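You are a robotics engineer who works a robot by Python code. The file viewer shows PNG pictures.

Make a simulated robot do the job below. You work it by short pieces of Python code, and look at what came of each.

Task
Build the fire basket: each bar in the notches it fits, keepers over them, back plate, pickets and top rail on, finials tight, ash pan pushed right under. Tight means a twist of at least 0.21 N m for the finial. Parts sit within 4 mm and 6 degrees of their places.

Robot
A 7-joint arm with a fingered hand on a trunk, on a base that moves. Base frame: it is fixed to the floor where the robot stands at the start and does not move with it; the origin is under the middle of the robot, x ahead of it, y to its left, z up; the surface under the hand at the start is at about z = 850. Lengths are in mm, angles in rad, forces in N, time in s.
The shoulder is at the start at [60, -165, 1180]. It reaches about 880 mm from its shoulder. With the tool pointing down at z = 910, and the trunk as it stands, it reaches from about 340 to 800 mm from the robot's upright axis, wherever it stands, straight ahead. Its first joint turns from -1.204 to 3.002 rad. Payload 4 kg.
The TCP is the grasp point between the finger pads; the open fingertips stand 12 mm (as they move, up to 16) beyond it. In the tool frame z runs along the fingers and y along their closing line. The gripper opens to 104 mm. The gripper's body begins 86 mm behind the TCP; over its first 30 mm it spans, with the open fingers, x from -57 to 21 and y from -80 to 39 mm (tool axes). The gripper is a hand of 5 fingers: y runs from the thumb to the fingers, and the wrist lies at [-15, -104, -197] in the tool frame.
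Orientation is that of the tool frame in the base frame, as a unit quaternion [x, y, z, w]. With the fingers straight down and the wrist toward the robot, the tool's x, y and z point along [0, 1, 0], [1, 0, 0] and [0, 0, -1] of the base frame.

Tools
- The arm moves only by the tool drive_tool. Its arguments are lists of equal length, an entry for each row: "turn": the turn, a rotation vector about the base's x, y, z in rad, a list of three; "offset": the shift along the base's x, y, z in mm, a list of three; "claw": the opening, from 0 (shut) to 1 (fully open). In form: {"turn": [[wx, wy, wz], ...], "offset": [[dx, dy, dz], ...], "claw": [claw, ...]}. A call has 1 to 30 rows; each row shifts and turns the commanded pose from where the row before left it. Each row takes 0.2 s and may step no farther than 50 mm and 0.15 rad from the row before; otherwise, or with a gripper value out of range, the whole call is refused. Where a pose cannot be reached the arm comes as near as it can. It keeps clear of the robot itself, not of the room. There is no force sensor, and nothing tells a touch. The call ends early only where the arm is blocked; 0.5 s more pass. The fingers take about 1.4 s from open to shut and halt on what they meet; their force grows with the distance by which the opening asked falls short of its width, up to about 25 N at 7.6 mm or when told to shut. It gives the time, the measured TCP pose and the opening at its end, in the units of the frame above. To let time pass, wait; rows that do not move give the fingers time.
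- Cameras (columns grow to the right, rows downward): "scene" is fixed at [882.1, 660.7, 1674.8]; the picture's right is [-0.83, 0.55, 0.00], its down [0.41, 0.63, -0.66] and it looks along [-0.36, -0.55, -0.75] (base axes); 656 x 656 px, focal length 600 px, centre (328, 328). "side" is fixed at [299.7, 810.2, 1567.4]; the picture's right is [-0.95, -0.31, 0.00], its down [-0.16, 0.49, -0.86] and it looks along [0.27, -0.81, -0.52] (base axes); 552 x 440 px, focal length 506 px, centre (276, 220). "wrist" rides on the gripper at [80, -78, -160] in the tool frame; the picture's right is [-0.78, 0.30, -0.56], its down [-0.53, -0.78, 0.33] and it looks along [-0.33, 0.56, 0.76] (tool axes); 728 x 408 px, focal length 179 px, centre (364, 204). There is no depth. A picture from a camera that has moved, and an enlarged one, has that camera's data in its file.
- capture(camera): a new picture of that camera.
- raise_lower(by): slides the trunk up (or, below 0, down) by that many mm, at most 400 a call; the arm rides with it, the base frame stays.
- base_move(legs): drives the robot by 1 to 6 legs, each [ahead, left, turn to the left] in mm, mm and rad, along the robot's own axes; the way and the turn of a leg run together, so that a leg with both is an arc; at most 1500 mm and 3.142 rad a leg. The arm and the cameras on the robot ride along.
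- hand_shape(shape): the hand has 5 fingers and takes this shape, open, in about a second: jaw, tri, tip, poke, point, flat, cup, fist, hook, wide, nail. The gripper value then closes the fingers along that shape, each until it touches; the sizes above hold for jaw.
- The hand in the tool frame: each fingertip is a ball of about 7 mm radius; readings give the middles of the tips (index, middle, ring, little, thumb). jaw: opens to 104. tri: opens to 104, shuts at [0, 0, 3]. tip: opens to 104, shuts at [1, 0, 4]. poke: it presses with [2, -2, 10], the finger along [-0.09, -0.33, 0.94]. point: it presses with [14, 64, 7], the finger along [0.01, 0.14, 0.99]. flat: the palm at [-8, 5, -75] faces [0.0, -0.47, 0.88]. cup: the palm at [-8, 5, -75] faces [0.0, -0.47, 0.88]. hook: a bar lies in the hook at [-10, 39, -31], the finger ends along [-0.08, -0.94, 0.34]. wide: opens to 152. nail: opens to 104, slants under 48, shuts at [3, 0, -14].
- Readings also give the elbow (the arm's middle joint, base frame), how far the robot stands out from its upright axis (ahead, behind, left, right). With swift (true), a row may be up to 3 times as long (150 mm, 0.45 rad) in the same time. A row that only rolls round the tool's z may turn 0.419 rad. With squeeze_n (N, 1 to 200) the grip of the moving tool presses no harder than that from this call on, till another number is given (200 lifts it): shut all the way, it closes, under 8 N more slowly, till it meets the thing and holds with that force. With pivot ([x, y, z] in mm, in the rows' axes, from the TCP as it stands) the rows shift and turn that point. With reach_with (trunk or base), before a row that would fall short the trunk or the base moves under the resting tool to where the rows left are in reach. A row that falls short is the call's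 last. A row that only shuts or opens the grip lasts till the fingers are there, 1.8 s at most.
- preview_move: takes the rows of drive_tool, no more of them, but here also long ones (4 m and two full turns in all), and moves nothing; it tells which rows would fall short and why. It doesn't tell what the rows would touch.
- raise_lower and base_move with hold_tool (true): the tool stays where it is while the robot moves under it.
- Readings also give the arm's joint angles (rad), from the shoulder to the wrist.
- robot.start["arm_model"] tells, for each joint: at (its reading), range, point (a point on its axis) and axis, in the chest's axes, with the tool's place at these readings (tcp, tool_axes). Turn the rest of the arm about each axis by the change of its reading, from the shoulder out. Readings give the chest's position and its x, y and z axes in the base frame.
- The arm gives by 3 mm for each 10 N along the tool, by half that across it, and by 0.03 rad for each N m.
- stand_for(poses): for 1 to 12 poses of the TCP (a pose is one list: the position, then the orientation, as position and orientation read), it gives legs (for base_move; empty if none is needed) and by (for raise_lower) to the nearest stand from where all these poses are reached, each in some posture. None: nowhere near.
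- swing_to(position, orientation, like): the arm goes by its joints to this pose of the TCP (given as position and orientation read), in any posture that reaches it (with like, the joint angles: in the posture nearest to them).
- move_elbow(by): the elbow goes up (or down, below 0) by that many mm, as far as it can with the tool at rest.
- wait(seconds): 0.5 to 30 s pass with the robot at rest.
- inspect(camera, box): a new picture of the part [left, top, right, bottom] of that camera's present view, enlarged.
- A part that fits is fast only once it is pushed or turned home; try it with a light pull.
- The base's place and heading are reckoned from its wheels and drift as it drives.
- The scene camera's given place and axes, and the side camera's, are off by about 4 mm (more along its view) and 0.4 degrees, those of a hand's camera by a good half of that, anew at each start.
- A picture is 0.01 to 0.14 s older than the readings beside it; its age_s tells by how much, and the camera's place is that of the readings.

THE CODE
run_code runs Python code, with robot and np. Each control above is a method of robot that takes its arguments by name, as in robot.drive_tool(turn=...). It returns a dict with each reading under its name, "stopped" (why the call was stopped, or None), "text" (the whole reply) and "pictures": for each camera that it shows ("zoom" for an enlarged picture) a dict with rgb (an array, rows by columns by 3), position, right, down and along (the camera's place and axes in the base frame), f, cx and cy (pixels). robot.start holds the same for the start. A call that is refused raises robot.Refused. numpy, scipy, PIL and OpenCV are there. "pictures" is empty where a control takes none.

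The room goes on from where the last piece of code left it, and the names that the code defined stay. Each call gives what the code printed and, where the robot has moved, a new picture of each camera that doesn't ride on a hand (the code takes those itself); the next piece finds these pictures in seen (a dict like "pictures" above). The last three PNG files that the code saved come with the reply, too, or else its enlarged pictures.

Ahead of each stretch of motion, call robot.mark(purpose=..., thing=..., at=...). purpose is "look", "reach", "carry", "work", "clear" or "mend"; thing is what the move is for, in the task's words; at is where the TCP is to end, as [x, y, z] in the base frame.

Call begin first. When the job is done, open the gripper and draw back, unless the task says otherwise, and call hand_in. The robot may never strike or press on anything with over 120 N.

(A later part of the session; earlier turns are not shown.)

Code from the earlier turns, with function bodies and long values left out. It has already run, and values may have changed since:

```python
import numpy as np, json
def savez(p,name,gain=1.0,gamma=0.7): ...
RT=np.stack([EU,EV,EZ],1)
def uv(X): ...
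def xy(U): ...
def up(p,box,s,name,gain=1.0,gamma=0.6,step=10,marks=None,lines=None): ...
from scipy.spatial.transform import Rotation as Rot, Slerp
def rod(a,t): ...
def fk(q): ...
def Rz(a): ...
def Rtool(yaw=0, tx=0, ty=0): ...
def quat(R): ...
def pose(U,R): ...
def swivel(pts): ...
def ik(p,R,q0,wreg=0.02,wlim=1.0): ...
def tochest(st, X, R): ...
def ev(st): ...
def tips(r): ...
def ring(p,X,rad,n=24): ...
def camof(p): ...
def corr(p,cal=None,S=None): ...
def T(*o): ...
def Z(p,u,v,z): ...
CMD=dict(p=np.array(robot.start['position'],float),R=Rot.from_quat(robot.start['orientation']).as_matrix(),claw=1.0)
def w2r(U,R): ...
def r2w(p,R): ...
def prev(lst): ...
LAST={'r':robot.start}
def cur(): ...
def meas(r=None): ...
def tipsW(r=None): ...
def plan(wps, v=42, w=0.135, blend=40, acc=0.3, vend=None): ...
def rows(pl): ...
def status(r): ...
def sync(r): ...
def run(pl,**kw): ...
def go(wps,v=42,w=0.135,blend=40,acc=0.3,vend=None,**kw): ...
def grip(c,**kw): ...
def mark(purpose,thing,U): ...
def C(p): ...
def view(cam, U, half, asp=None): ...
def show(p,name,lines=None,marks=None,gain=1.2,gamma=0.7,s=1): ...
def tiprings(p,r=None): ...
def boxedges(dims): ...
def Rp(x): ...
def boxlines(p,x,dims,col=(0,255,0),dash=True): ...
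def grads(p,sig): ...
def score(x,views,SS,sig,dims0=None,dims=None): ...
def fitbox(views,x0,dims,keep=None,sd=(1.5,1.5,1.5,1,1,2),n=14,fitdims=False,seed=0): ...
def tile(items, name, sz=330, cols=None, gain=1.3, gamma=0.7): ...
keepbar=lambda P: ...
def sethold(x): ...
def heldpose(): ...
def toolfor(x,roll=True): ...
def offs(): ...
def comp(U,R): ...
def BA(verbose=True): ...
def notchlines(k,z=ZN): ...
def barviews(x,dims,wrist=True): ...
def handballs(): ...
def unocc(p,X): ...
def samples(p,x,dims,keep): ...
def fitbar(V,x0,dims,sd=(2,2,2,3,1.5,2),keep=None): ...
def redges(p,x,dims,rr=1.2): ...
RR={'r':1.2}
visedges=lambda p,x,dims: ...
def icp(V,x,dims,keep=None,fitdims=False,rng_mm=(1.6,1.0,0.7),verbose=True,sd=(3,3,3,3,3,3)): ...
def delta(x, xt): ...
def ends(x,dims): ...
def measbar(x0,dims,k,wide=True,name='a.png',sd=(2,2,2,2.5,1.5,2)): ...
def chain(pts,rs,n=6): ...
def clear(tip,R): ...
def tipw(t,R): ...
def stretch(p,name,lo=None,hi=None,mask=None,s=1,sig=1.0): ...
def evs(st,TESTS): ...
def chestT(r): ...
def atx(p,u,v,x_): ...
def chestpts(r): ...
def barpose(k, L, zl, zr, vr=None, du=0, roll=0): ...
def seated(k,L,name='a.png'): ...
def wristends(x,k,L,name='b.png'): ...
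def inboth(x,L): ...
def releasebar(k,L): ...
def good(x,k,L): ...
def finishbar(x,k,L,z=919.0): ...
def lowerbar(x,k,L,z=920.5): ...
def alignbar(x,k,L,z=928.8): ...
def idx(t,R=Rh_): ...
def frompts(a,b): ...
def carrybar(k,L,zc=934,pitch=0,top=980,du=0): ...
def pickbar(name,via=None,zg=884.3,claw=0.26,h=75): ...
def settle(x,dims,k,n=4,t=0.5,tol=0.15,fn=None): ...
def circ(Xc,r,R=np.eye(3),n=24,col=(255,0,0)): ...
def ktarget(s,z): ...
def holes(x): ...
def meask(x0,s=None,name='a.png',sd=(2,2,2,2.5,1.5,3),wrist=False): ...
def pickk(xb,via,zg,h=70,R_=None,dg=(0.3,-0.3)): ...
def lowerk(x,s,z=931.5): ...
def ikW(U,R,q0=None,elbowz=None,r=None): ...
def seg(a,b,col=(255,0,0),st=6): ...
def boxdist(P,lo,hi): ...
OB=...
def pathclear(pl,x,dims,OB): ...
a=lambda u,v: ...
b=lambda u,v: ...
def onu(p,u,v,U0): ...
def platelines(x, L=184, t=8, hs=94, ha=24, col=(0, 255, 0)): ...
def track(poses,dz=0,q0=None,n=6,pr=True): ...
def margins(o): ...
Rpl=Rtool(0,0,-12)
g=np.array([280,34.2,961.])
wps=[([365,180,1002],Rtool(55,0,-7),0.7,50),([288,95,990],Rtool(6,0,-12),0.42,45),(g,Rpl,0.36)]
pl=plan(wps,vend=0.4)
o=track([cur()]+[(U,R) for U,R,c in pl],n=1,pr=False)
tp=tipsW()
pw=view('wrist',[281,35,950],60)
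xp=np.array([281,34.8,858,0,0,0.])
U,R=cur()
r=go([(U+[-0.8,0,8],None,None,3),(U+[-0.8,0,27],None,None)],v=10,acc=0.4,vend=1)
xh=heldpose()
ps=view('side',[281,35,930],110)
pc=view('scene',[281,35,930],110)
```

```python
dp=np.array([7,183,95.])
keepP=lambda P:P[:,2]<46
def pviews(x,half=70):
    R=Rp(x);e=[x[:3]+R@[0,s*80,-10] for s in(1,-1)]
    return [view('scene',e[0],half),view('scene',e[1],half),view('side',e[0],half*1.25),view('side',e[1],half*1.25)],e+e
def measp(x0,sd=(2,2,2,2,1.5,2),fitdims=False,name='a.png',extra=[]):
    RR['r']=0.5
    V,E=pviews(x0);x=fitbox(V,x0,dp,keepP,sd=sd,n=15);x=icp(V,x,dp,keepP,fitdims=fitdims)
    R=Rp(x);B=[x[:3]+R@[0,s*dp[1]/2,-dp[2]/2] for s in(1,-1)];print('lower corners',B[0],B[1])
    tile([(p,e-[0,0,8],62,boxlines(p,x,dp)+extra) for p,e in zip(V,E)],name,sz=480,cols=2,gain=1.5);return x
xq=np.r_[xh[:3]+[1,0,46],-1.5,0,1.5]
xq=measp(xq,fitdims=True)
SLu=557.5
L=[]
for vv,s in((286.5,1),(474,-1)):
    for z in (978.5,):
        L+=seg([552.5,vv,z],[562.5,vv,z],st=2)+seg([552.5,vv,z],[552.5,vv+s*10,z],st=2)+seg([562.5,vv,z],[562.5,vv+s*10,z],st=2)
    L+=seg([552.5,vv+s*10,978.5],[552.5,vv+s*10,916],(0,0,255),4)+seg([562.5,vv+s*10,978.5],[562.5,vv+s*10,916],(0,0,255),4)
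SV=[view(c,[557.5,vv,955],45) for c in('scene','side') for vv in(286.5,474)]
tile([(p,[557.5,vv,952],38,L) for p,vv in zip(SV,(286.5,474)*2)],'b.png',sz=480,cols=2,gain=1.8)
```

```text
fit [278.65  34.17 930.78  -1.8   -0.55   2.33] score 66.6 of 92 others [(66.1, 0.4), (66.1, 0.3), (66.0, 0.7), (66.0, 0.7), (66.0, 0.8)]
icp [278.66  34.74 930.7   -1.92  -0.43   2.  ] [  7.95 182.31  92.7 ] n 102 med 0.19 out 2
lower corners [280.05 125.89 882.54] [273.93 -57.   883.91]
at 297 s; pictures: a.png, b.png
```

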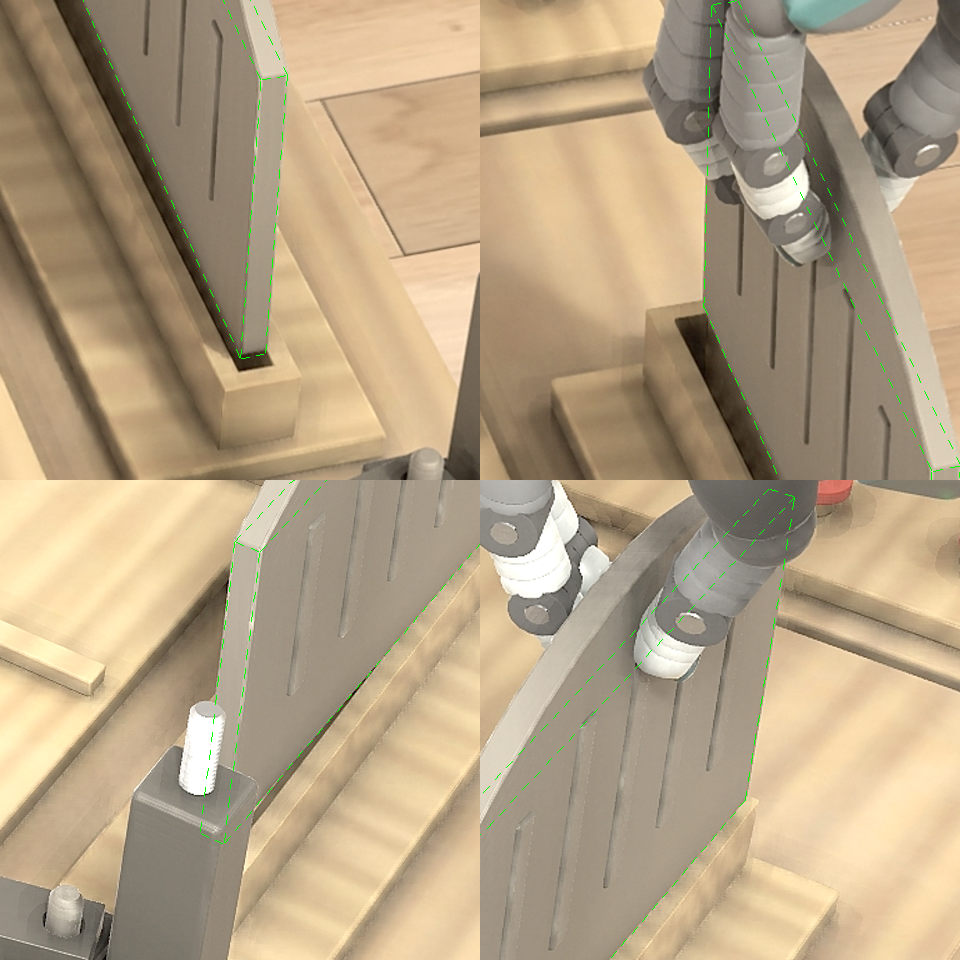

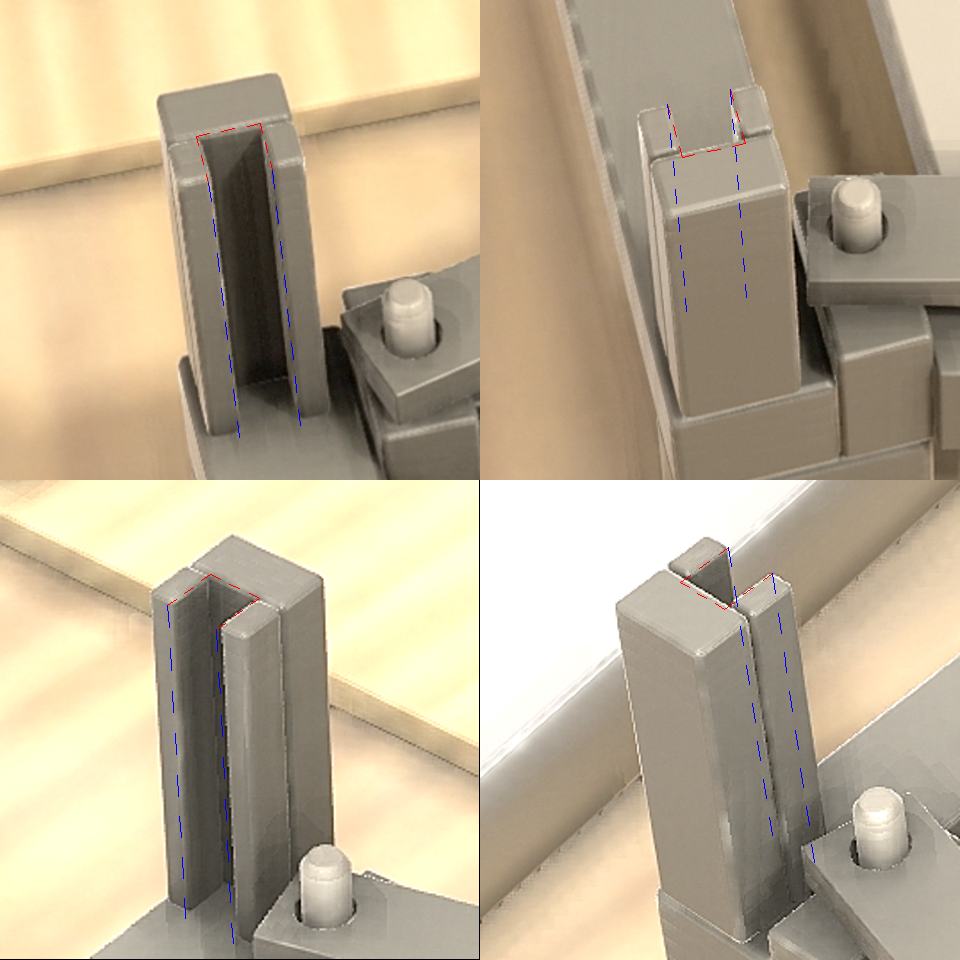

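```python
dp=np.array([8,182.6,93.]);keepP=lambda P:P[:,2]<45
sethold(xq)
def ptarget(zb): return np.array([557.5,380.25,zb+46.5,-0.08,0,0])
U1,R1=delta(xq,ptarget(985));U0,R0_c=cur();print(U0,U1)
wps=[(U0+[45,8,3],None,None,25),([430,80,1022],R1,None,60),([560,170,U1[2]+2],R1,None,70),(U1,R1,None)]
pl=plan(wps,v=36,w=0.08,acc=0.2,vend=0.5)
OB2={'FRpost':OB['FRpost'],'BRpost':OB['BRpost'],'fin':OB['fin'],'holder':([268,-62,851],[292,132,878]),'frame':([238,215,851],[568,549,942]),'BLpost':([547,464,851],[567,486,979])}
pathclear(pl,xq,dp,OB2)
o=track([cur()]+[(U,R) for U,R,c in pl],n=1,pr=False);print(margins(o))
```

```text
in hand [11.03 -2.1  59.52]
[279.8  34.8 991. ] [ 556.53  379.9  1091.81]
23 rows {'FRpost': (86.5, 0), 'BRpost': (3.6, 11), 'fin': (66.7, 9), 'holder': (5.6, 0), 'frame': (10.3, 8), 'BLpost': (6.0, 21)}
(array([0.69, 0.25, 1.83, 0.05, 2.18, 0.11, 1.87]), np.float64(0.0))
at 297 s; pictures: none, as the robot has not moved
```

```python
wps=[(U0+[45,4,3],None,None,25),([430,55,1030],R1,None,60),([560,130,U1[2]+12],R1,None,70),(U1+[0,-40,10],R1,None,30),(U1,R1,None)]
pl=plan(wps,v=36,w=0.08,acc=0.2,vend=0.5)
pathclear(pl,xq,dp,OB2)
o=track([cur()]+[(U,R) for U,R,c in pl],n=1,pr=False);m=margins(o);print(m)
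assert m[1]<0.5
r=run(pl)
r=robot.wait(seconds=0.7);LAST['r']=r;print(r['finger_gap'])
SL=[]
for vv,s in((286.5,1),(474,-1)):
    z=978.5;SL+=seg([552.5,vv,z],[562.5,vv,z],st=2)+seg([552.5,vv,z],[552.5,vv+s*10,z],st=2)+seg([562.5,vv,z],[562.5,vv+s*10,z],st=2)
xq1=measp(heldpose(),sd=(3,2,3,2.5,1.5,2.5),extra=SL)
```

```text
23 rows {'FRpost': (86.8, 0), 'BRpost': (6.0, 22), 'fin': (75.6, 9), 'holder': (5.7, 0), 'frame': (35.4, 9), 'BLpost': (6.0, 22)}
(array([0.69, 0.26, 1.83, 0.05, 2.18, 0.08, 1.87]), np.float64(0.0))
t 302.5 meas [ 558.52  380.66 1090.5 ] meas-cmd [ 1.99  0.76 -1.31] rot(mrad) [-2. -5.  6.] gap 1.1 q [ 0.88 -0.02 -0.86  1.26 -0.09 -1.81  1.09] stopped: None
1.3
fit [ 556.72  377.28 1027.81   -0.22   -0.96    1.45] score 48.1 of 61 others [(48.1, 0.0), (38.2, 5.3), (35.9, 2.5), (35.0, 4.3), (35.0, 4.3)]
icp [ 556.59  377.4  1027.7    -0.27   -1.24    1.17]  n 73 med 0.32 out 1
lower corners [556.06 467.68 979.25] [555.21 285.13 983.19]
at 303 s; pictures: scene, side, a.png
```

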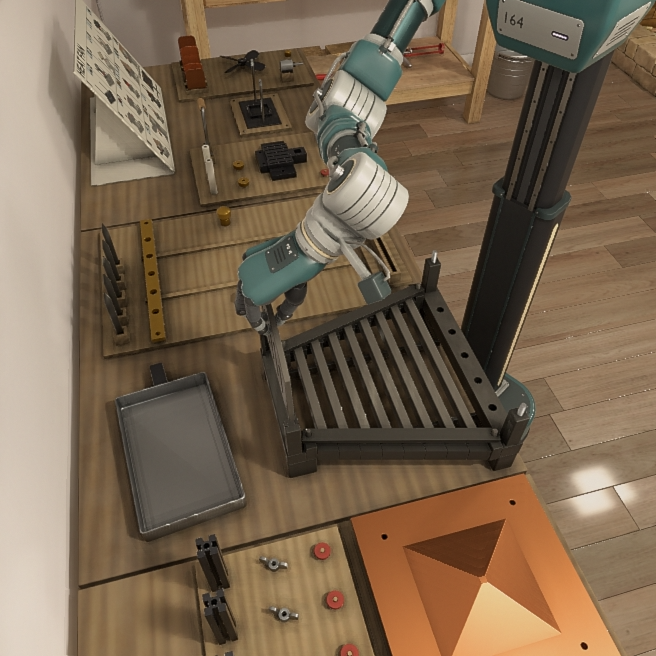

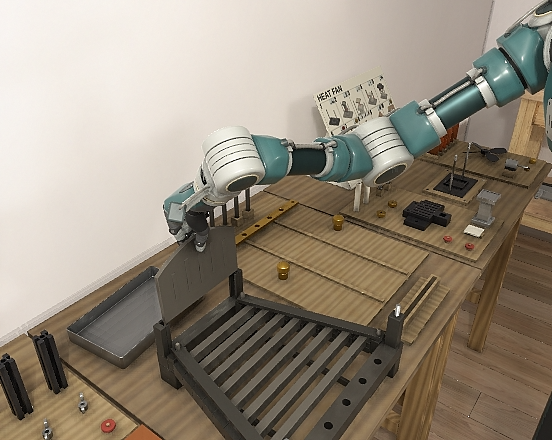

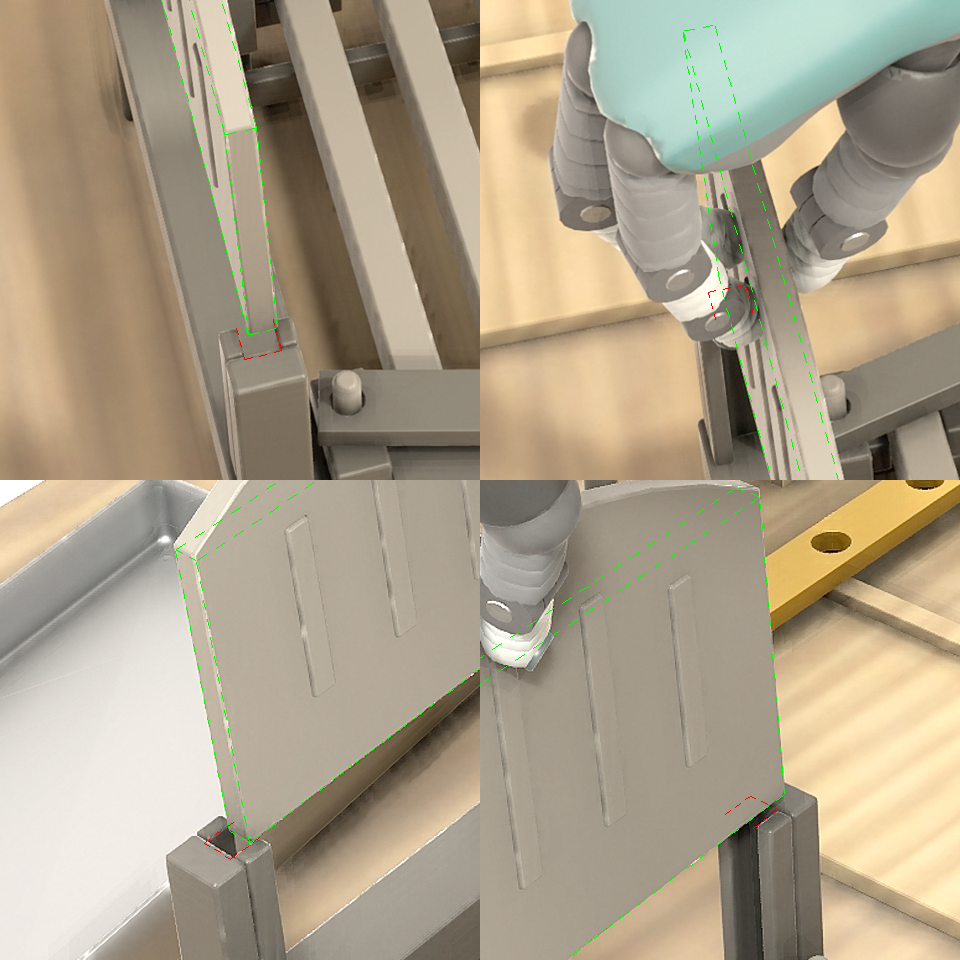

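```python
xt=ptarget(982);U,R=delta(xq1,xt)
r=go([(U,R,None)],v=3,w=0.012,acc=0.5,vend=1)
r=robot.wait(seconds=0.5);LAST['r']=r;print(r['finger_gap'])
xq2=measp(xt,sd=(1.5,1.5,1.5,1.5,1,1.5),extra=SL)
pw=view('wrist',[557.5,380,985],150);show(pw,'b.png',boxlines(pw,xq2,dp)+SL,gain=1.5,s=1.5)
```

```text
t 304.4 meas [ 557.53  382.97 1091.1 ] meas-cmd [ 1.41  1.61 -1.53] rot(mrad) [-5.  6. -0.] gap 0.4 q [ 0.88 -0.02 -0.87  1.27 -0.1  -1.81  1.1 ] stopped: None
0.4
fit [ 556.31  380.77 1028.59    2.2    -0.64    0.31] score 48.0 of 61 others [(48.0, 0.0), (48.0, 0.0), (48.0, 0.0), (48.0, 0.0), (48.0, 0.0)]
icp [ 556.18  380.95 1028.51    2.19   -0.7     0.06]  n 74 med 0.27 out 0
lower corners [552.67 471.61 980.9 ] [559.65 289.15 983.14]
at 305 s; pictures: scene, side, a.png, b.png
```

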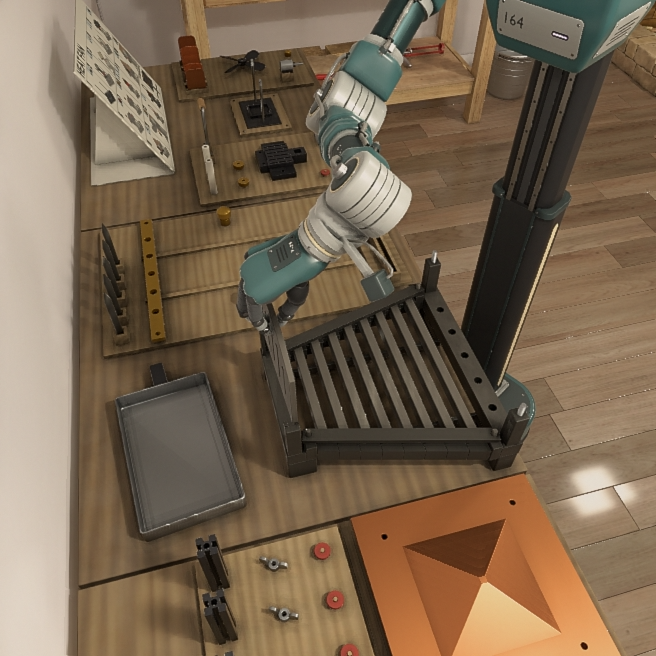

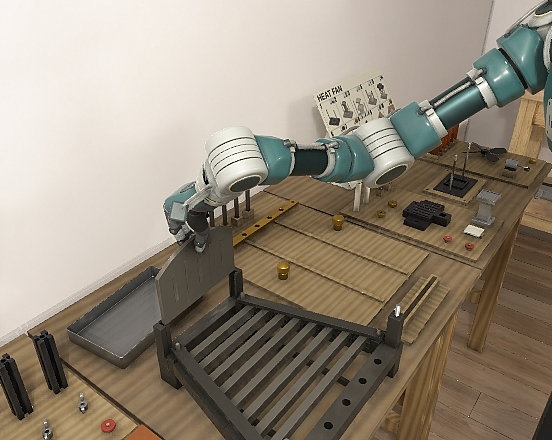

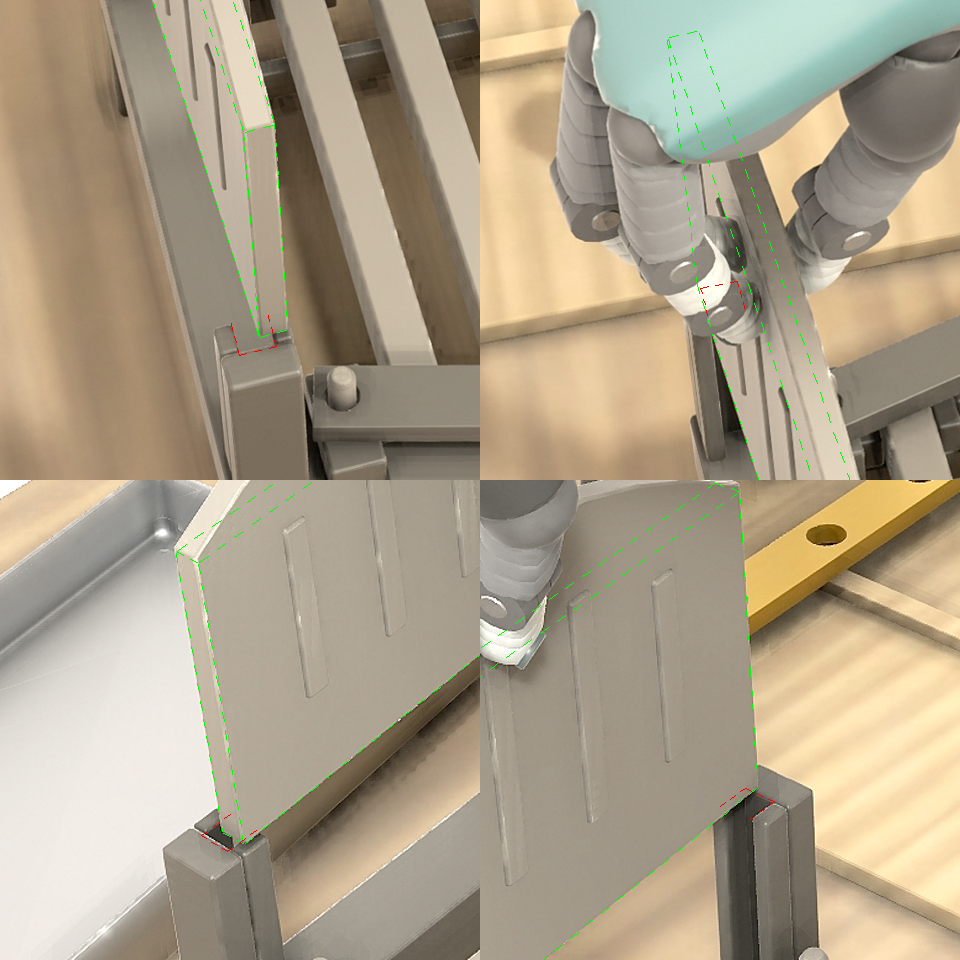

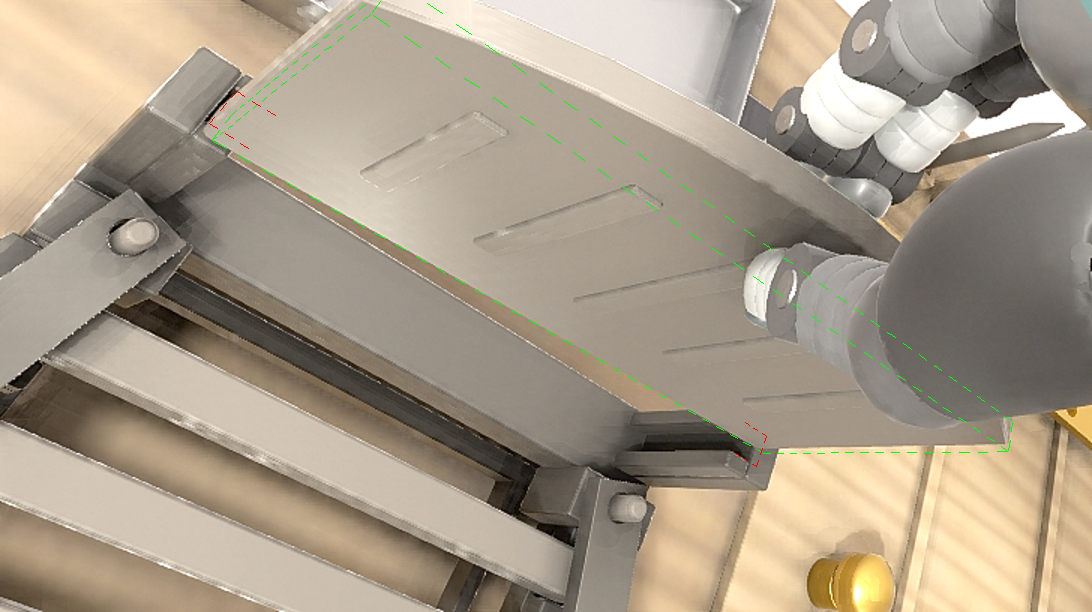

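```python
xt=ptarget(981.8);xt[4]=-0.5;U,R=delta(xq2,xt)
r=go([(U,R,None)],v=3,w=0.015,acc=0.5,vend=1)
r=robot.wait(seconds=0.5);LAST['r']=r;print(r['finger_gap'],r['fingertips'])
xq3=measp(xt,sd=(1.5,1.5,1.5,2,1,1.5),extra=SL)
```

```text
t 306.0 meas [ 558.36  381.45 1090.5 ] meas-cmd [ 0.98  1.02 -1.92] rot(mrad) [-2.  5.  7.] gap 0.4 q [ 0.88 -0.03 -0.86  1.26 -0.11 -1.82  1.12] stopped: None
0.4 [[8.8, 7.9, 4.2], [-7.7, 6.7, 4.3], [-24.9, -3.7, -65.8], [-37.3, -6.2, -69.7], [-0.2, -9.1, 3.2]]
fit [ 557.2   380.33 1027.98   -0.27   -0.42    0.18] score 48.3 of 61 others [(48.3, 0.0), (48.3, 0.0), (48.3, 0.0), (48.3, 0.0), (48.3, 0.0)]
icp [ 557.14  380.45 1027.93   -0.27   -0.49   -0.03]  n 72 med 0.27 out 0
lower corners [557.6  471.35 980.66] [556.73 288.76 982.21]
at 307 s; pictures: scene, side, a.png
```

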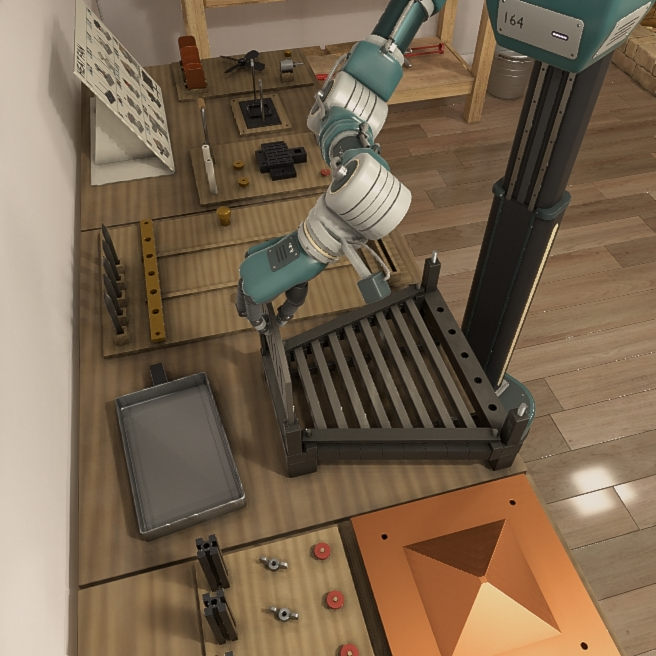

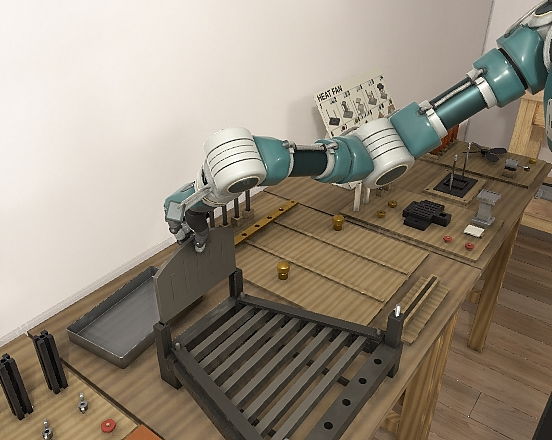

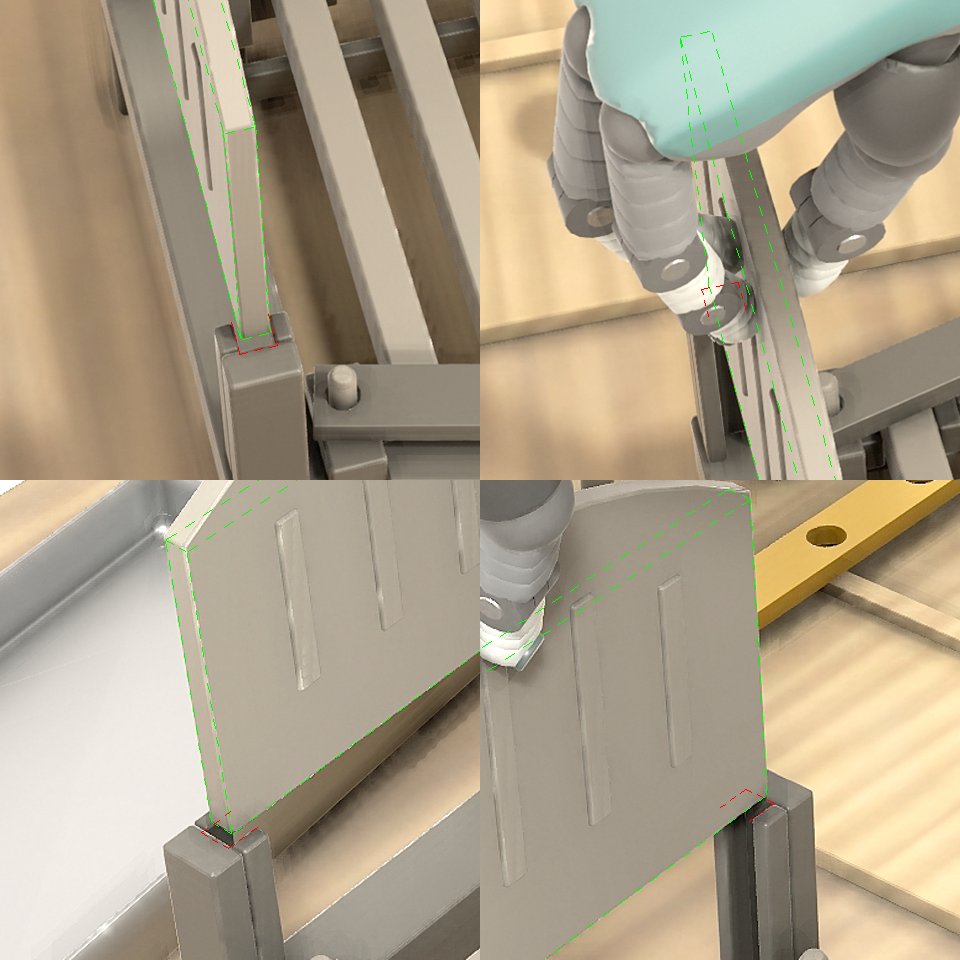

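```python
xt=ptarget(969.5);xt[4]=-0.3;U,R=delta(xq3,xt);d0_=offs()[0]
r=go([(U+[0,0,11],R,None,0.5),(U,R,None)],acc=0.15,v=6,vend=2)
print('extra give',offs()[0]-d0_,r['finger_gap'])
xq4=measp(xt+[0,0,3,0,0,0],sd=(1.5,1.5,5,1.5,2,1.5),extra=SL)
```

```text
t 308.4 meas [ 559.02  381.04 1086.9 ] meas-cmd [1.24 1.02 6.41] rot(mrad) [-2. -1.  4.] gap 0.8 q [ 0.87 -0.03 -0.86  1.24 -0.12 -1.79  1.13] stopped: None
extra give [ 0.43 -0.16  8.23] 0.8
fit [ 558.22  379.57 1026.06   -1.75    0.12    0.21] score 48.6 of 62 others [(48.6, 0.0), (48.6, 0.0), (48.5, 0.1), (40.6, 5.8), (35.2, 2.2)]
icp [ 558.08  379.64 1026.05   -1.84   -0.02   -0.02]  n 74 med 0.31 out 0
lower corners [561.02 470.88 979.52] [555.17 288.38 979.58]
at 308 s; pictures: scene, side, a.png
```

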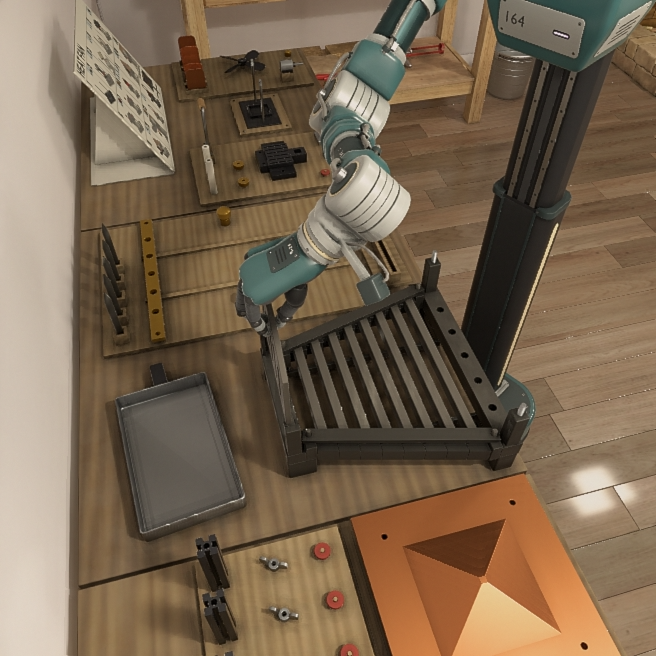

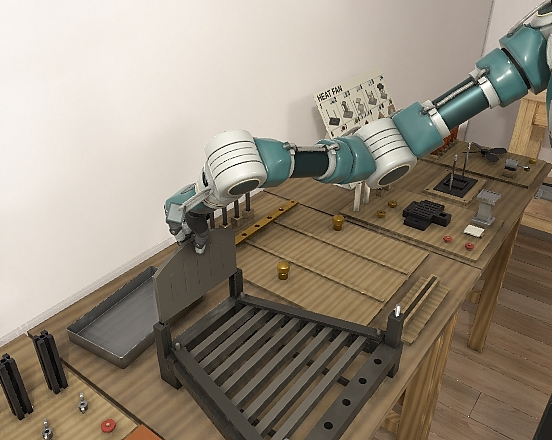

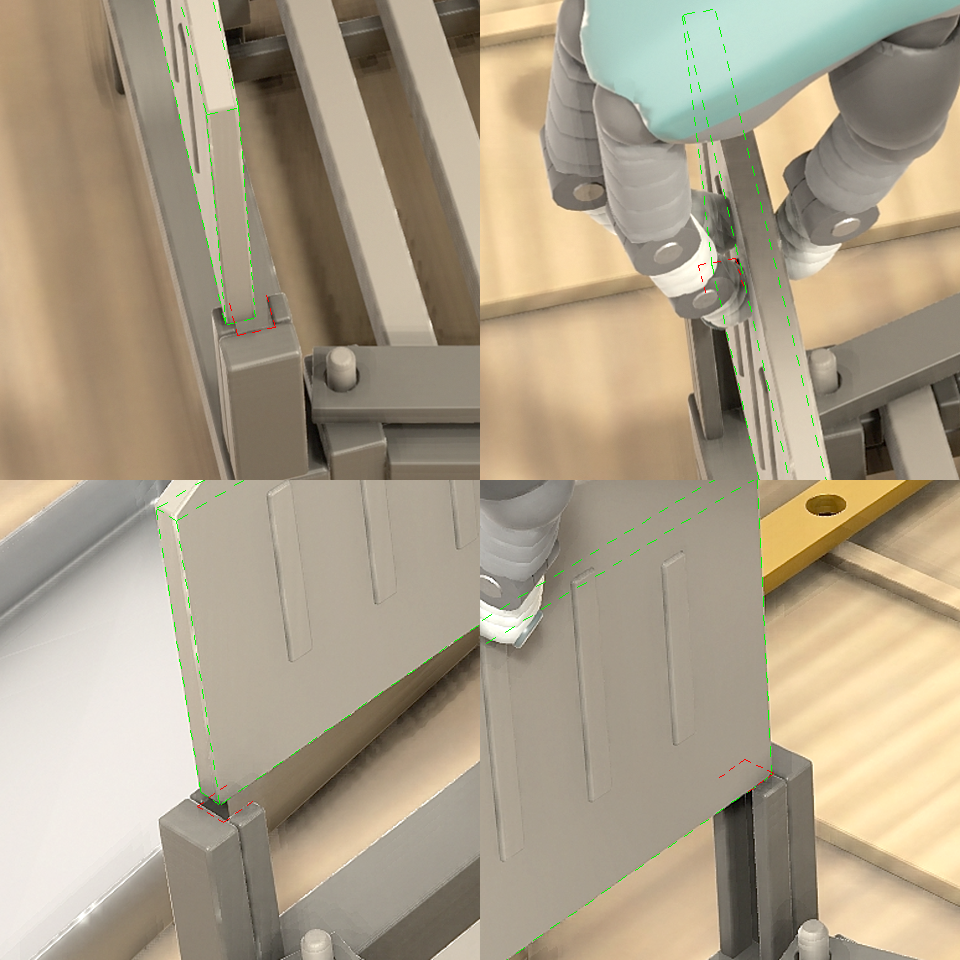

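```python
mark('mend','back plate',[557.5,380.3,1028])
def turnU(R,deg,ax='x'): return RT@Rot.from_euler(ax,deg,degrees=True).as_matrix()@RT.T@R
U,R=cur();print(U)
Ub,Rb=U.copy(),R.copy()
r=go([(np.r_[U[0]+0.3,U[1]+0.2,1088.5],turnU(R,-2),None,0.5),(np.r_[U[0]+1.1,U[1]+0.8,1090.7],turnU(R,-3.5),None)],v=4,w=0.02,acc=0.6,vend=1)
r=robot.wait(seconds=0.5);LAST['r']=r;print(r['finger_gap'])
xq5=measp(xq4+[0.5,0,1,0.5,-0.5,0],sd=(1.5,1.5,1.5,1.5,1.5,1.5),extra=SL)
```

```text
[ 557.78  380.02 1080.49]
t 310.0 meas [ 559.53  381.42 1089.8 ] meas-cmd [ 0.65  0.6  -0.9 ] rot(mrad) [-3. -0.  6.] gap 1.1 q [ 0.93 -0.02 -0.94  1.2  -0.04 -1.83  1.15] stopped: None
1.0
fit [ 558.93  379.75 1026.57   -1.99   -0.28    0.12] score 48.4 of 61 others [(48.4, 0.0), (48.4, 0.0), (48.4, 0.0), (48.4, 0.0), (48.3, 0.1)]
icp [ 558.83  379.88 1026.48   -2.04   -0.35   -0.15]  n 73 med 0.33 out 0
lower corners [562.19 470.83 979.43] [555.69 288.35 980.54]
at 310 s; pictures: scene, side, a.png
```

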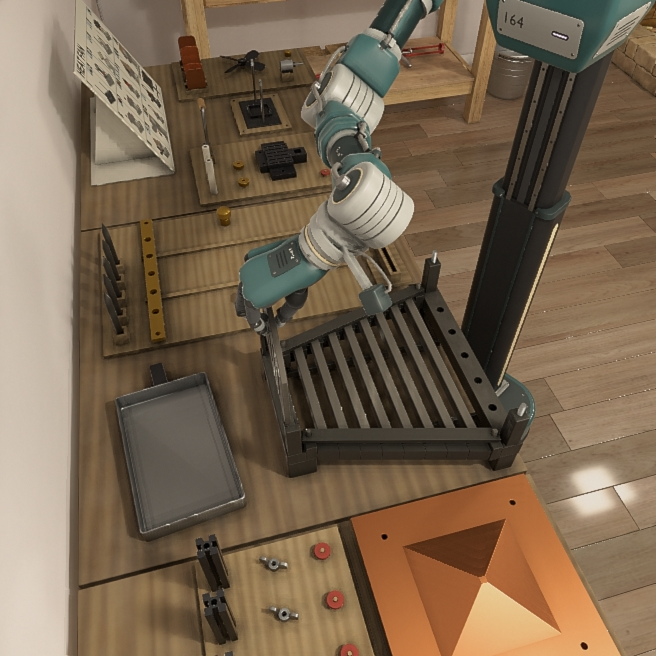

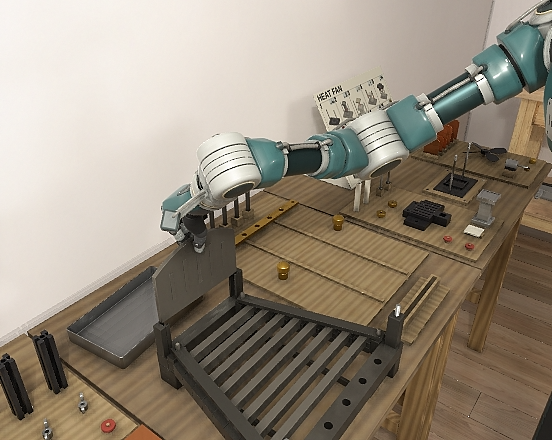

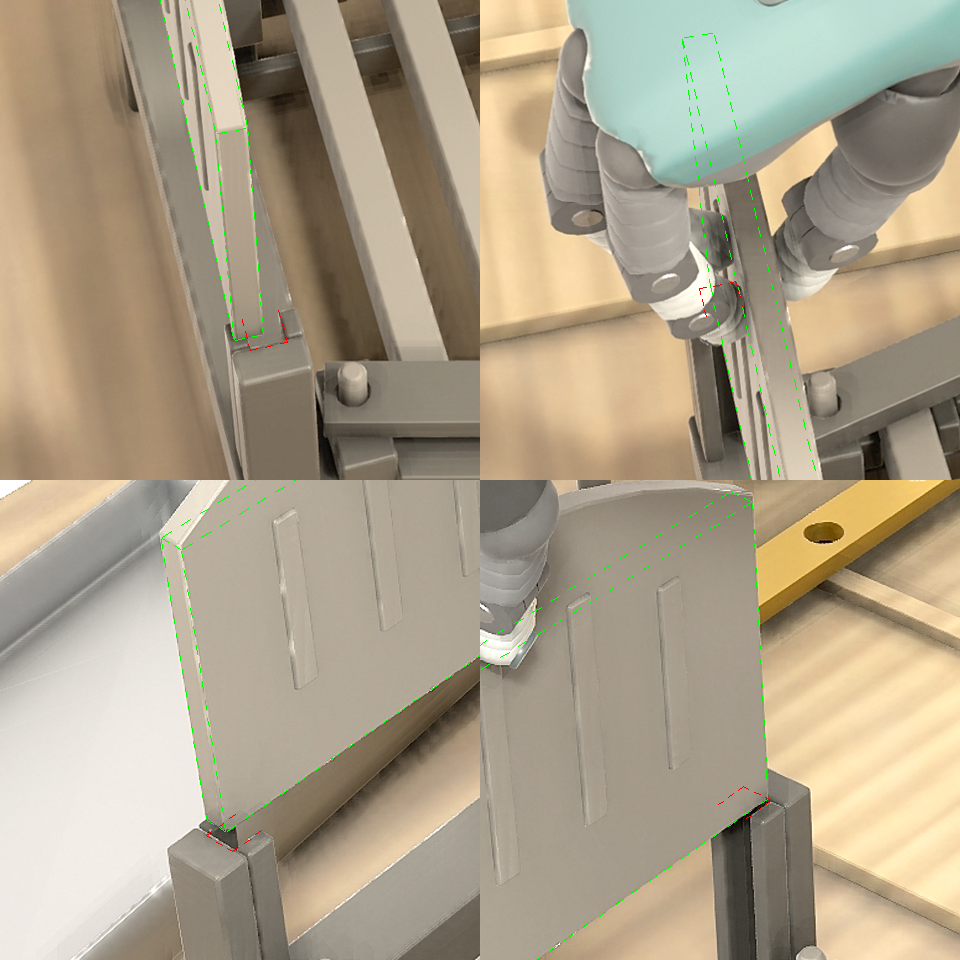

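```python
U,R=cur()
r=go([(U+[-1.3,0.2,0],turnU(R,2.0,'z'),None)],v=3,w=0.015,acc=0.6,vend=1)
r=robot.wait(seconds=0.5);LAST['r']=r;print(r['finger_gap'])
xq6=measp(np.r_[557.5,380.2,1026,-0.3,-0.5,0],sd=(1.5,1.5,1.5,1.5,1.5,1.5),extra=SL)
```

```text
t 311.5 meas [ 558.26  383.   1089.1 ] meas-cmd [ 0.68  1.98 -1.6 ] rot(mrad) [-1.  4.  1.] gap 0.7 q [ 0.93 -0.01 -0.94  1.22 -0.04 -1.82  1.13] stopped: None
0.6
fit [ 558.28  380.68 1026.45   -1.44   -0.2     0.13] score 47.8 of 61 others [(47.8, 0.0), (47.8, 0.0), (47.8, 0.0), (47.8, 0.0), (47.8, 0.0)]
icp [ 558.12  380.79 1026.47   -1.54   -0.35   -0.17]  n 72 med 0.34 out 0
lower corners [560.71 471.77 979.42] [555.79 289.24 980.53]
at 312 s; pictures: scene, side, a.png
```

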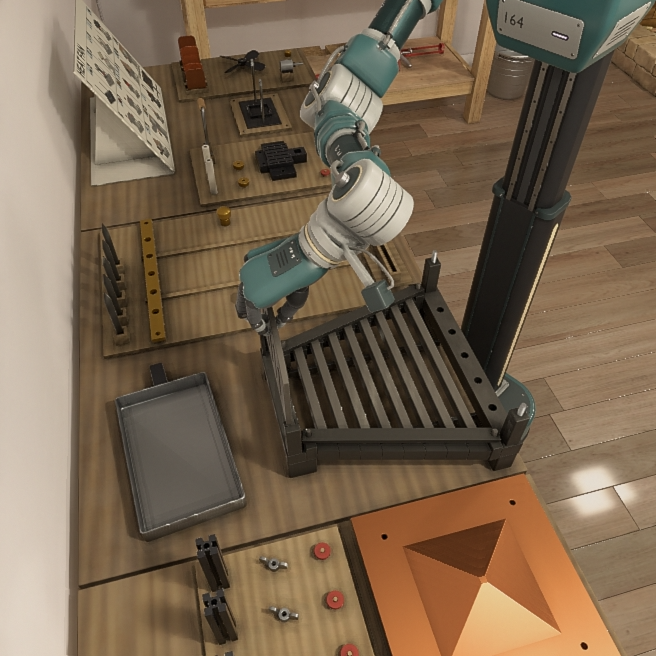

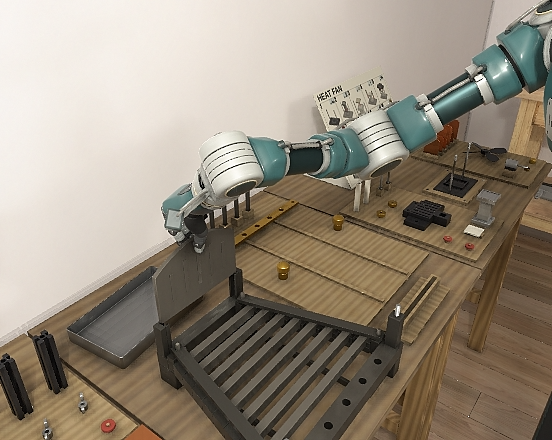

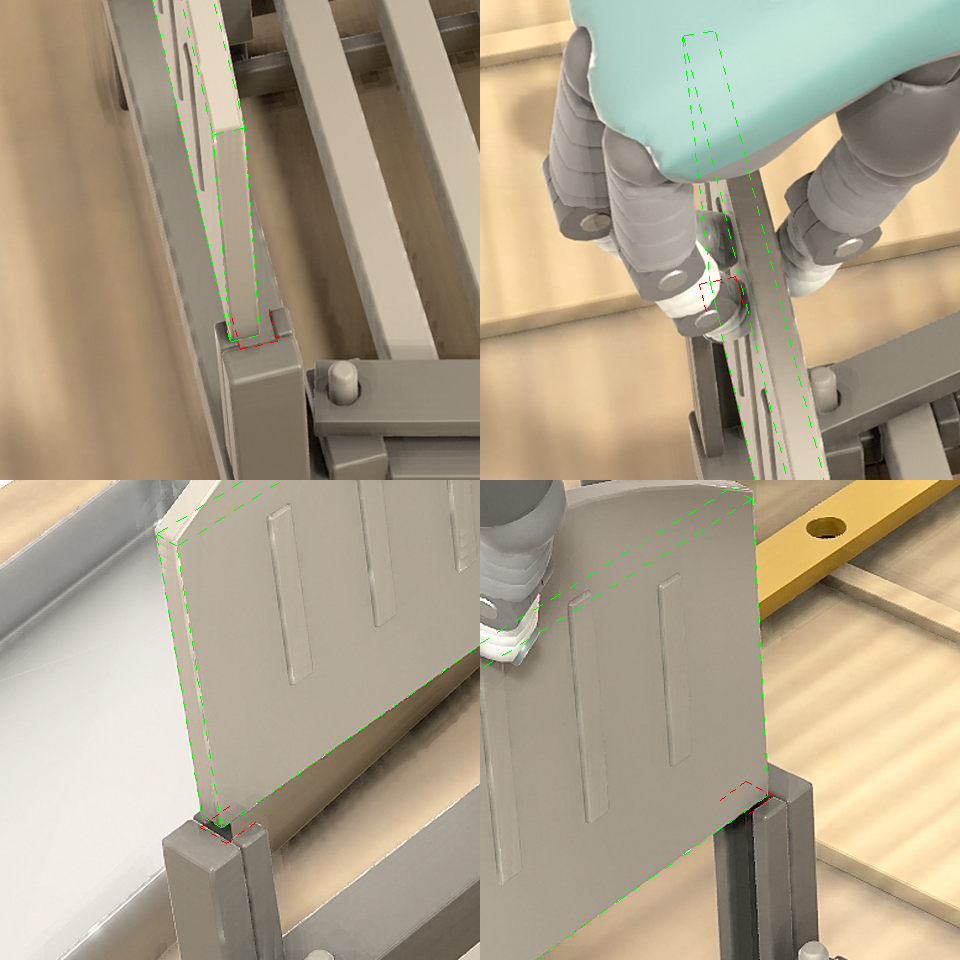

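```python
U,R=cur()
r=go([(U+[-1.0,-0.3,0],turnU(R,1.5,'z'),None)],v=2,w=0.008,acc=0.6,vend=1)
r=robot.wait(seconds=0.5);LAST['r']=r;print(r['finger_gap'])
xq7=measp(np.r_[557.3,380.2,1026,-0.3,-0.7,0],sd=(1.5,1.5,1.5,1.5,1.5,1.5),extra=SL)
```

```text
t 313.3 meas [ 557.06  380.91 1089.5 ] meas-cmd [ 0.48  0.19 -1.2 ] rot(mrad) [-6.  7. -0.] gap 0.6 q [ 0.92 -0.01 -0.95  1.24 -0.03 -1.82  1.11] stopped: None
0.6
fit [ 556.8   377.61 1026.49   -0.01   -1.83   -0.23] score 48.7 of 61 others [(48.7, 0.0), (48.7, 0.0), (48.7, 0.0), (40.8, 4.8), (40.8, 4.8)]
icp [ 556.7   377.7  1026.38   -0.06   -2.14   -0.42]  n 73 med 0.32 out 1
lower corners [557.13 467.2  976.51] [556.94 284.73 983.33]
at 314 s; pictures: scene, side, a.png
```

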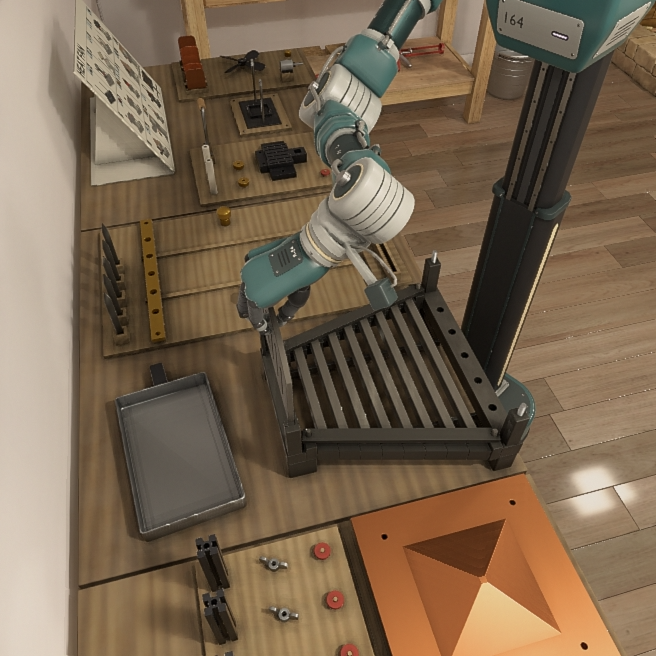

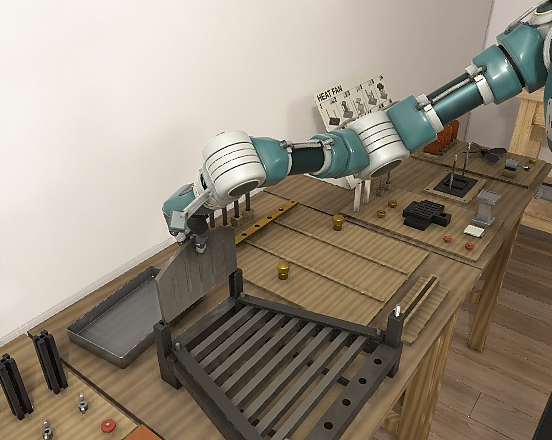

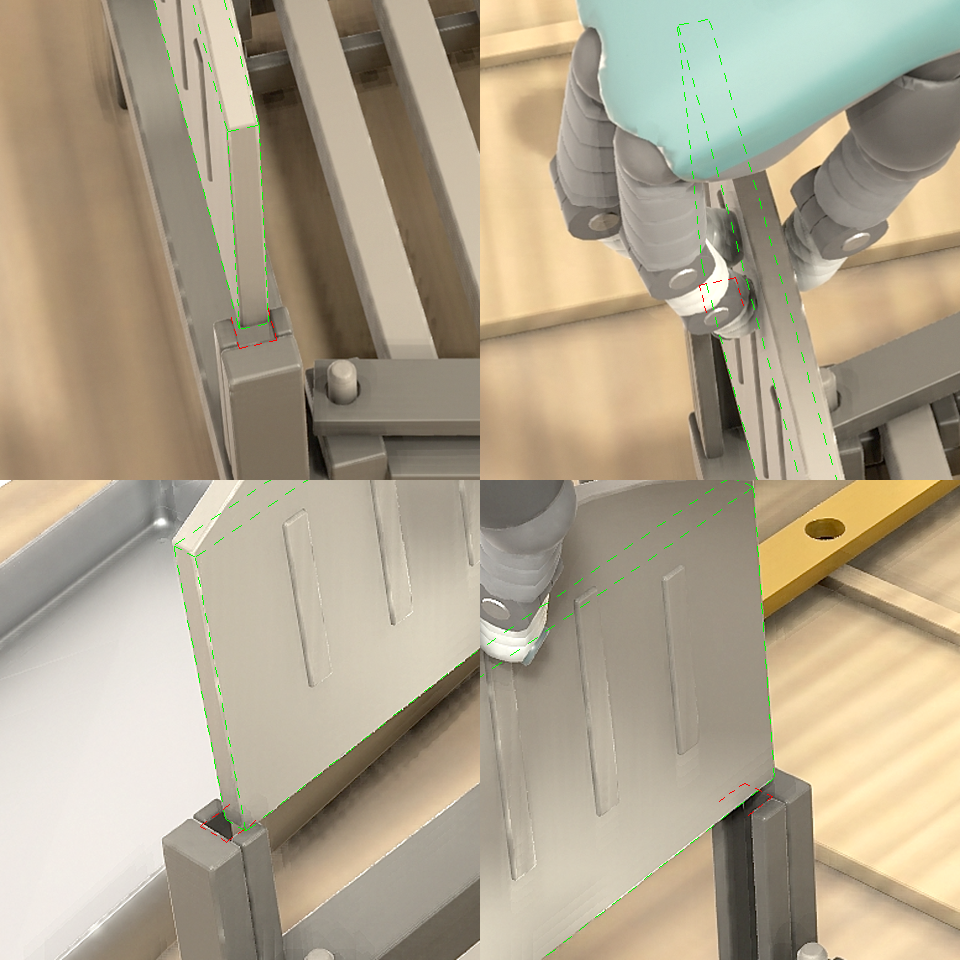

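```python
mark('carry','back plate',[557.5,380.3,1028])
U,R=cur();d0_=offs()[0]
r=go([(U+[0.25,2.3,-1.2],turnU(R,2.0),None,0.3),(U+[0.25,1.6,-6.5],turnU(R,3.0),None)],v=2,w=0.012,acc=0.6,vend=1)
print('extra give',offs()[0]-d0_,r['finger_gap'])
xq8=measp(np.r_[557.3,380.2,1020.5,-0.1,-0.5,0],sd=(1.5,1.5,3,1.5,1.5,1.5),extra=SL)
```

```text
t 315.9 meas [ 557.44  382.93 1082.2 ] meas-cmd [ 0.61  0.61 -2.  ] rot(mrad) [-2.  1. -2.] gap 0.6 q [ 0.89  0.01 -0.94  1.28 -0.04 -1.78  1.14] stopped: None
extra give [-0.29  0.71 -0.8 ] 0.6
fit [ 557.21  380.8  1018.69    0.28    0.06   -0.16] score 45.7 of 61 others [(45.7, 0.0), (45.7, 0.0), (45.7, 0.0), (44.3, 0.6), (44.3, 0.6)]
icp [ 557.04  381.1  1018.59    0.18   -0.02   -0.45]  n 69 med 0.29 out 0
lower corners [557.12 472.38 972.06] [557.69 289.79 972.12]
at 316 s; pictures: scene, side, a.png
```

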